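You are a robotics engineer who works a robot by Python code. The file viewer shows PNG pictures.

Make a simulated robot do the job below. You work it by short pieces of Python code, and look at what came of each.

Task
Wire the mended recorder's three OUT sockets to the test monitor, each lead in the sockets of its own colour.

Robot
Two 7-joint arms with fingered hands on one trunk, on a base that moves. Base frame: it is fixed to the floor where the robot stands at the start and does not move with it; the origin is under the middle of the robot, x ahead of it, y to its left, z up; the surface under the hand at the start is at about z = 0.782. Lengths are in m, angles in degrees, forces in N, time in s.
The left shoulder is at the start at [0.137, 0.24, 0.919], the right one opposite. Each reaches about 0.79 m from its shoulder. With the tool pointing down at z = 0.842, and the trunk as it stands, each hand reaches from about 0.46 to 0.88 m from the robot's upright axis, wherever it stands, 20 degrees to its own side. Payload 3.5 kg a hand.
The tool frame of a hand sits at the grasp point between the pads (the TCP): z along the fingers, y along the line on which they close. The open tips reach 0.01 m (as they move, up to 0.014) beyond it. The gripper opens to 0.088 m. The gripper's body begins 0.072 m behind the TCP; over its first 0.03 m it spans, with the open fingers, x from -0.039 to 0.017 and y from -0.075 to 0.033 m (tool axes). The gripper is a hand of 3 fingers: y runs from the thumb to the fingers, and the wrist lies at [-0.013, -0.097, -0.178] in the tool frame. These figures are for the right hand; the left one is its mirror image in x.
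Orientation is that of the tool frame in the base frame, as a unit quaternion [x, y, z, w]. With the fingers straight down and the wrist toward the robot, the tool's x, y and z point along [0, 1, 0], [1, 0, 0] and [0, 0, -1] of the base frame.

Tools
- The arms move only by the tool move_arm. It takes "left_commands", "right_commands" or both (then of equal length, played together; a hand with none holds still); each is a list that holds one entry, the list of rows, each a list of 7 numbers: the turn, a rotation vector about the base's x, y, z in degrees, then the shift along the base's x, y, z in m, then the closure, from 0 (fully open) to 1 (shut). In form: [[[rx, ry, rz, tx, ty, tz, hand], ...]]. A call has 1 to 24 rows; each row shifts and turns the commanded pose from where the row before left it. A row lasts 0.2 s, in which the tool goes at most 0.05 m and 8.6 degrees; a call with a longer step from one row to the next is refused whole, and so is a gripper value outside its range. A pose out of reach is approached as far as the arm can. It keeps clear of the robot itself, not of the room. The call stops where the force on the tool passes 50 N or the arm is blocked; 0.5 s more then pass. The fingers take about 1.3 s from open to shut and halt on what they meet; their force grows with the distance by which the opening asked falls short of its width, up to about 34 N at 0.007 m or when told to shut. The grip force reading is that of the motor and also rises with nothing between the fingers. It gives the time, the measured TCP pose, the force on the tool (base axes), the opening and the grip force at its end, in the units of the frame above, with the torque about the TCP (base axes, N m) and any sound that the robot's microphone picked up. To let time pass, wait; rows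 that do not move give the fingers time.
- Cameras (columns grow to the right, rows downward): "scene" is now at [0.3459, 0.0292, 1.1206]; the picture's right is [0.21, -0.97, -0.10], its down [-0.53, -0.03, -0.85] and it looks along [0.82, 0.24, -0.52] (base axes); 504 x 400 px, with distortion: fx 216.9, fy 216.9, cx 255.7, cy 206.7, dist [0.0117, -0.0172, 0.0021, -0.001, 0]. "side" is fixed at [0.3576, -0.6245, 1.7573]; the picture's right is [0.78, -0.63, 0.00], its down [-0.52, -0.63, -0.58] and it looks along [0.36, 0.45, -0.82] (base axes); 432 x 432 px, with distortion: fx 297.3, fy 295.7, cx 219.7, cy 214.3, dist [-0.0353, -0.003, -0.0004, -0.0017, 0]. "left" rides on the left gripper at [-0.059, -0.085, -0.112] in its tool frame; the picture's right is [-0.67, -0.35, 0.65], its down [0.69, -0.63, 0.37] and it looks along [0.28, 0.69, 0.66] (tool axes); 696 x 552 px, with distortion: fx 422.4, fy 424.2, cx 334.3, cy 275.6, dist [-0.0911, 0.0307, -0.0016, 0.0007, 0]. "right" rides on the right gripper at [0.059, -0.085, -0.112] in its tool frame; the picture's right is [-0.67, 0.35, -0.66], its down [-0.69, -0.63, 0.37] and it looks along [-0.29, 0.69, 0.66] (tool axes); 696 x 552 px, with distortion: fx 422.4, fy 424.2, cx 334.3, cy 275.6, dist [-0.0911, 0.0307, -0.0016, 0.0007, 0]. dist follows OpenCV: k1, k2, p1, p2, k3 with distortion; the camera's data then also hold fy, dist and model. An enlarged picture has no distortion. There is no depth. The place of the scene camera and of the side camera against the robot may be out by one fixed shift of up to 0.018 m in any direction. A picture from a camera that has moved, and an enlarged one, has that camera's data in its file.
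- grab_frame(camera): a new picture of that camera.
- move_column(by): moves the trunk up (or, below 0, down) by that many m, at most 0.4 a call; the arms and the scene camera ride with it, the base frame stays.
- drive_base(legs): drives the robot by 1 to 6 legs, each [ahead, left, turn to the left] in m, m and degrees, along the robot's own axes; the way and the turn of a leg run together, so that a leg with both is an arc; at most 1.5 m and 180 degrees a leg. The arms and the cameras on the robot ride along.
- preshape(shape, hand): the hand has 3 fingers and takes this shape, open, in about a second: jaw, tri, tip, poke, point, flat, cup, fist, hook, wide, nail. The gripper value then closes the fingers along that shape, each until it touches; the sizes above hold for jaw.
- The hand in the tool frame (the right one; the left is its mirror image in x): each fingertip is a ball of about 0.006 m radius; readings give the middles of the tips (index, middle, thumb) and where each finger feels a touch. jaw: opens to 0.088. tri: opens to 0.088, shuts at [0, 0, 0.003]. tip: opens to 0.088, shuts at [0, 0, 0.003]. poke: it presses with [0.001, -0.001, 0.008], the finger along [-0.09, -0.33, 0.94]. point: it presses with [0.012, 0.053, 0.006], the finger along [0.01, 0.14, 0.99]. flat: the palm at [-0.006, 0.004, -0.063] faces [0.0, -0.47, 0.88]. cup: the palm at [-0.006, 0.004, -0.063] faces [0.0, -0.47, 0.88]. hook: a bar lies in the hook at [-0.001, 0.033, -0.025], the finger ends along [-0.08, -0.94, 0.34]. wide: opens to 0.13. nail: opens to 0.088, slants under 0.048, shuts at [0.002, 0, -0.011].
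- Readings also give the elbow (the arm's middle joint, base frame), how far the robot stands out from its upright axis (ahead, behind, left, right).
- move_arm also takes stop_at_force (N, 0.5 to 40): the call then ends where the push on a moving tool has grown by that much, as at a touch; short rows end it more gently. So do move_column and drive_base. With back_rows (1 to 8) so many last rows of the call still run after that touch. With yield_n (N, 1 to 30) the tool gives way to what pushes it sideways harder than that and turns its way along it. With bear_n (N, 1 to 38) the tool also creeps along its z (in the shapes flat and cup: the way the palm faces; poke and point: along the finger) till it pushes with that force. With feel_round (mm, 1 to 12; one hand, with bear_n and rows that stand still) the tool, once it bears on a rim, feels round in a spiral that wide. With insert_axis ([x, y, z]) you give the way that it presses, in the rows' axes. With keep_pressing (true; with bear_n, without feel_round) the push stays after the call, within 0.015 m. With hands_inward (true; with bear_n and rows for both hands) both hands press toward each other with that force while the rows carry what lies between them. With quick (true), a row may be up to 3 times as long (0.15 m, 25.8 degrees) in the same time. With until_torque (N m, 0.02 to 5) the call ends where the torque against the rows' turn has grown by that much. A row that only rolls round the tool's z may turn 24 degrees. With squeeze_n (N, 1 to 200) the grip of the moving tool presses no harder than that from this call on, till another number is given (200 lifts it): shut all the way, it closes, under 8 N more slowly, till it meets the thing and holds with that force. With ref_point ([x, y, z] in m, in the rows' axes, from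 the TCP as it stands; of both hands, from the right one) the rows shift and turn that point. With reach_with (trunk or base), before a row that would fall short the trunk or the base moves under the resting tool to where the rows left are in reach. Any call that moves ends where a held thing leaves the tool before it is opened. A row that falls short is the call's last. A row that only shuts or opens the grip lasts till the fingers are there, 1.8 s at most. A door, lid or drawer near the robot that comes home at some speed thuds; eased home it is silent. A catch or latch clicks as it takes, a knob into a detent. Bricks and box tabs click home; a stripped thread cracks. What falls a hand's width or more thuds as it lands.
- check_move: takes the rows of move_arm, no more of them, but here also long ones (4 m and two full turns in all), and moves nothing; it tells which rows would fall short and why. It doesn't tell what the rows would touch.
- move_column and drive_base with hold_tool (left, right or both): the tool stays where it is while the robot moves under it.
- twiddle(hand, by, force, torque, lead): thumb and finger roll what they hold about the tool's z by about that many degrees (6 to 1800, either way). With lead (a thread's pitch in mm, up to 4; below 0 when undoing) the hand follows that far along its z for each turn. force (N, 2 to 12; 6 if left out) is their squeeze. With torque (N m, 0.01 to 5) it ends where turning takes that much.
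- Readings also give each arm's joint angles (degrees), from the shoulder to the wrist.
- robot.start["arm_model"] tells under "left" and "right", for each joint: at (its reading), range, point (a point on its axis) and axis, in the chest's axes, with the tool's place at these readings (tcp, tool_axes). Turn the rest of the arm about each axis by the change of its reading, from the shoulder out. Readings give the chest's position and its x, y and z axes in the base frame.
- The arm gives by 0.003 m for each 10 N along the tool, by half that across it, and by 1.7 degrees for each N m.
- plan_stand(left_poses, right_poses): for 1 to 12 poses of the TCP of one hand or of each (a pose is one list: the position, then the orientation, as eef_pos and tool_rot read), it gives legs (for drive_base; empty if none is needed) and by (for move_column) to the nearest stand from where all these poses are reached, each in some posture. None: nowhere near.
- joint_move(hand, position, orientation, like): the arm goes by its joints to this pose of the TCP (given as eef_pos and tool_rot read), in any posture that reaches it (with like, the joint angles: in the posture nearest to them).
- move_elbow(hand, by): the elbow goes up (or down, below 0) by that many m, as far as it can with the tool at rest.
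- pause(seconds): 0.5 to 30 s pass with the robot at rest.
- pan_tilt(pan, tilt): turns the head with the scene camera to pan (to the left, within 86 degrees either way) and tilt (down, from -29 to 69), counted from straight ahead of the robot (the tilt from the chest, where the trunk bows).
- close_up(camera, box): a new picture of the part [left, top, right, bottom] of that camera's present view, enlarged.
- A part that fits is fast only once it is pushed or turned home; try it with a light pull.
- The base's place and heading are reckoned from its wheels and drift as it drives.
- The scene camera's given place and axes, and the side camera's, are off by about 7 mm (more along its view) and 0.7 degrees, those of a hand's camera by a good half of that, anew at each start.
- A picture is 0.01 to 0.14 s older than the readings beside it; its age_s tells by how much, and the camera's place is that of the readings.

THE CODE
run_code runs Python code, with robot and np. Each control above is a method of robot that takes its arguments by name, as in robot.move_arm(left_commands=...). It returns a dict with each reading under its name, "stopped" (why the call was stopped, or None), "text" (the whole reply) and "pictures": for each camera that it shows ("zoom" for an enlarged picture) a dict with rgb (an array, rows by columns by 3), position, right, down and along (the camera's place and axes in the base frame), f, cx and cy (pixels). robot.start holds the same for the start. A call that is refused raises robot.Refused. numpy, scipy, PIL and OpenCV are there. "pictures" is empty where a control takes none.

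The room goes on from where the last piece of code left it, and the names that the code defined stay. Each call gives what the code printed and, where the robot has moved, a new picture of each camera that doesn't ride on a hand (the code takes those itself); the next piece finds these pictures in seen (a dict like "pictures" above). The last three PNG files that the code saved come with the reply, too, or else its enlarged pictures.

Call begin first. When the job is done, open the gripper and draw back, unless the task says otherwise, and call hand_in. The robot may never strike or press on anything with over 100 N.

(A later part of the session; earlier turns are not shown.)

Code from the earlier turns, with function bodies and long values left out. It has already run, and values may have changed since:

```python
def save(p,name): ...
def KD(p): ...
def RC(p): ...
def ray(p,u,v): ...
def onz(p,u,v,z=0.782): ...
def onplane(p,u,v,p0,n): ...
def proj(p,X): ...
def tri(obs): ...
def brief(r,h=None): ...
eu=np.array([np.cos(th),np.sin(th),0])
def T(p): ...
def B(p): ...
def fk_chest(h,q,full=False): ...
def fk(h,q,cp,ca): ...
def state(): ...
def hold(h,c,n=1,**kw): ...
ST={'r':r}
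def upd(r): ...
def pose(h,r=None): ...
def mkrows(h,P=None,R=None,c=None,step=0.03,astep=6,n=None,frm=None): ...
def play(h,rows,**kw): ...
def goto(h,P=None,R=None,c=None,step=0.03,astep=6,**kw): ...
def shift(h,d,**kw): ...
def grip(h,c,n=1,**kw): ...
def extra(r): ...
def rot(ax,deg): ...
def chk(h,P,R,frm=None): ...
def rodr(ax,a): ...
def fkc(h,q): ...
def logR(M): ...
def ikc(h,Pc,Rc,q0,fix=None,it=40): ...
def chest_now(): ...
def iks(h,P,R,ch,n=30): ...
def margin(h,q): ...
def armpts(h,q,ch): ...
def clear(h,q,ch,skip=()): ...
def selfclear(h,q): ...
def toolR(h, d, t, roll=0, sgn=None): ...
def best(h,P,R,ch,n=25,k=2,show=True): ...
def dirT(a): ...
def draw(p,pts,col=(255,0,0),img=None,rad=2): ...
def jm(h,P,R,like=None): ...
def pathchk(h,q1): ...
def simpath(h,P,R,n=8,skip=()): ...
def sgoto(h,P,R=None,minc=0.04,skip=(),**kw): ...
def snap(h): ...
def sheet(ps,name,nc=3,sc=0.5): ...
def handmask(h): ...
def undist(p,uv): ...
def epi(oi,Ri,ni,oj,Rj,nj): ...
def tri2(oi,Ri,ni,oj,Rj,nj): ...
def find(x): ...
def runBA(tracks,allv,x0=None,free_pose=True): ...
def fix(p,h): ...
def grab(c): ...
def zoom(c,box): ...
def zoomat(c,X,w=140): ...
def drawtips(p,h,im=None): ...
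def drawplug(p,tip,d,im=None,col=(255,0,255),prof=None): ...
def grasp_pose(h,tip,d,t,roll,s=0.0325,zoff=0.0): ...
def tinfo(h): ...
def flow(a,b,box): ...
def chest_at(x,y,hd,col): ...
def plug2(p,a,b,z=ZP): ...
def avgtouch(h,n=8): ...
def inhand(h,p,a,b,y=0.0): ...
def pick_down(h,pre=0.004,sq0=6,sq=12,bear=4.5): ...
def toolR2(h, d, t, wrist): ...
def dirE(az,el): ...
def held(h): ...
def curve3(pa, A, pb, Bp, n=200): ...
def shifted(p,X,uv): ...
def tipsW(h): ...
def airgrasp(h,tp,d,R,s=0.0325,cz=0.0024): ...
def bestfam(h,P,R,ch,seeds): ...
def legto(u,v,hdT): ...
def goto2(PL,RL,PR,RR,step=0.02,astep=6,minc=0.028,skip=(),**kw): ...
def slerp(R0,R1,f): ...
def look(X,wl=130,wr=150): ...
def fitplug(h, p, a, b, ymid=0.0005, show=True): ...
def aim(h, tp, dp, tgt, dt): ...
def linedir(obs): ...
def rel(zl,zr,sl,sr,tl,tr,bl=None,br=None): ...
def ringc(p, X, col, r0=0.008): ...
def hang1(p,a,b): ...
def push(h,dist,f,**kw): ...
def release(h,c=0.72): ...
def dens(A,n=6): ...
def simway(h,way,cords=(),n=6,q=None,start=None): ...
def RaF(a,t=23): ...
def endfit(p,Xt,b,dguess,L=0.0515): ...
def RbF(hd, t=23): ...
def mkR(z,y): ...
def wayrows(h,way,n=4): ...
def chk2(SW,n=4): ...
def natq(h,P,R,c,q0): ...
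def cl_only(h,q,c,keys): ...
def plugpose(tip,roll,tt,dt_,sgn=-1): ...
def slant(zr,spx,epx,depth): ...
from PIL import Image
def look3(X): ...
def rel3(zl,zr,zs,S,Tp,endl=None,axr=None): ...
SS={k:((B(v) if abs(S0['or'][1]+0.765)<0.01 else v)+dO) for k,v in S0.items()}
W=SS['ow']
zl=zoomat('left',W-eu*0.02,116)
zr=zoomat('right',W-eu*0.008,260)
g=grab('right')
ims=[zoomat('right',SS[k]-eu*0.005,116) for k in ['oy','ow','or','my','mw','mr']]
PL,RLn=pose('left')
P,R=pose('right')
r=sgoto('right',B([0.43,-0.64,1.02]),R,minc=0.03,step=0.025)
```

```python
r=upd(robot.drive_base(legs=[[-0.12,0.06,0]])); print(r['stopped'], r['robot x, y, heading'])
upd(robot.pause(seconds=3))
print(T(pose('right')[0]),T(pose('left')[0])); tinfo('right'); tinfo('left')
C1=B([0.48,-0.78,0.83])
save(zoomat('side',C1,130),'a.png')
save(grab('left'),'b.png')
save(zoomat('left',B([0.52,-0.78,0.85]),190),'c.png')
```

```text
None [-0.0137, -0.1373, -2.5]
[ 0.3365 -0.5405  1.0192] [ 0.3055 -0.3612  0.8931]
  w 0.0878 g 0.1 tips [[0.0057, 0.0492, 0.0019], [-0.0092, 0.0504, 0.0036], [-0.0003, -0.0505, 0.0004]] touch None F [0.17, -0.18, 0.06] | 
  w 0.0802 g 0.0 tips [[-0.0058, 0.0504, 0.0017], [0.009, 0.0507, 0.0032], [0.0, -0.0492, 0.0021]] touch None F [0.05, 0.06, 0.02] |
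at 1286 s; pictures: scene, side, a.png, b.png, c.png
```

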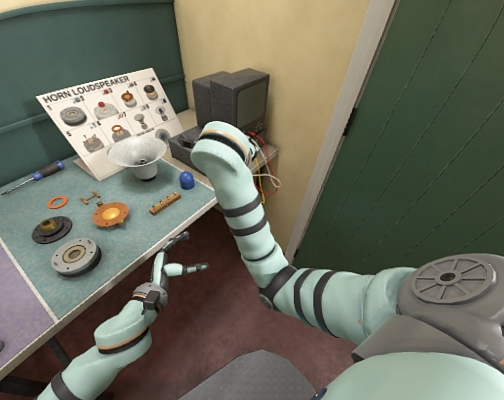

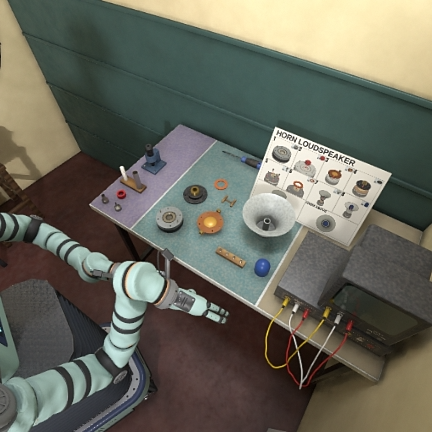

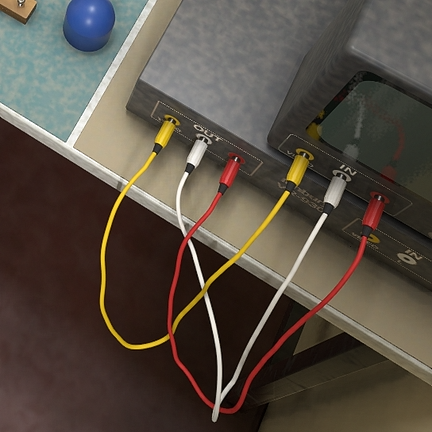

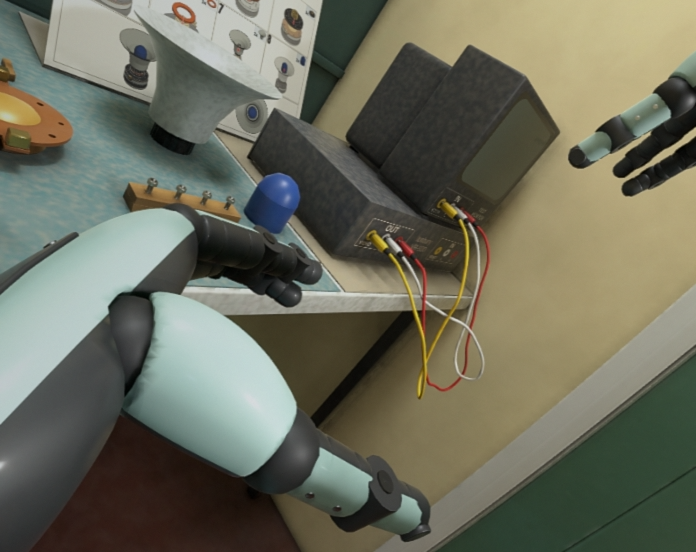

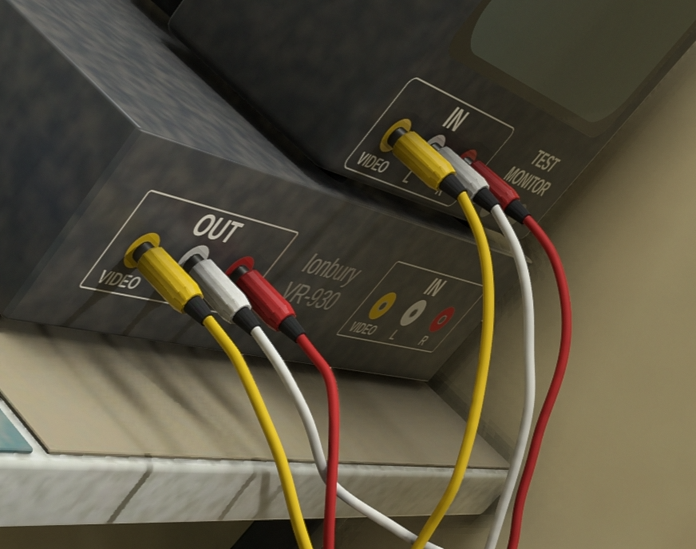

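```python
a=robot.start['pictures']['side']['rgb']; b=grab('side')['rgb']
box=(80,110,432,400)
A=Image.fromarray(a).crop(box).resize((704,580),Image.LANCZOS); Bb=Image.fromarray(b).crop(box).resize((704,580),Image.LANCZOS)
im=Image.new('RGB',(1408,580)); im.paste(A,(0,0)); im.paste(Bb,(704,0)); im.save('a.png')
```

```text
at 1288 s; pictures: a.png
```

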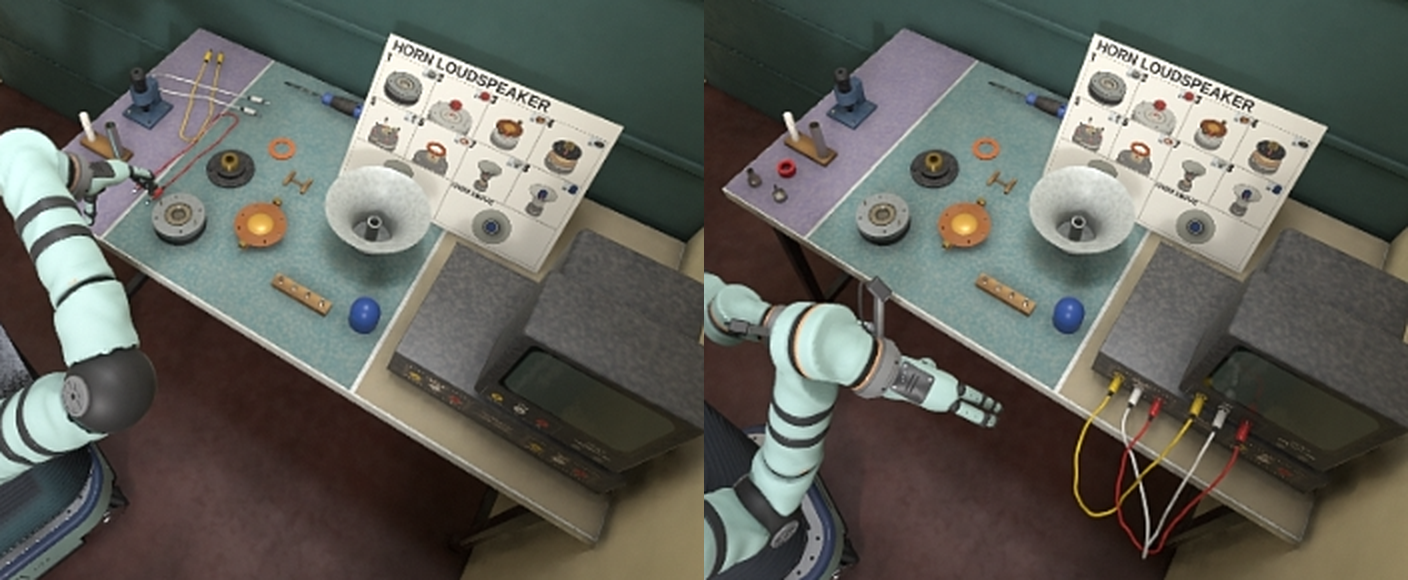

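Request:
hand_in()

```text
Handed in.
```

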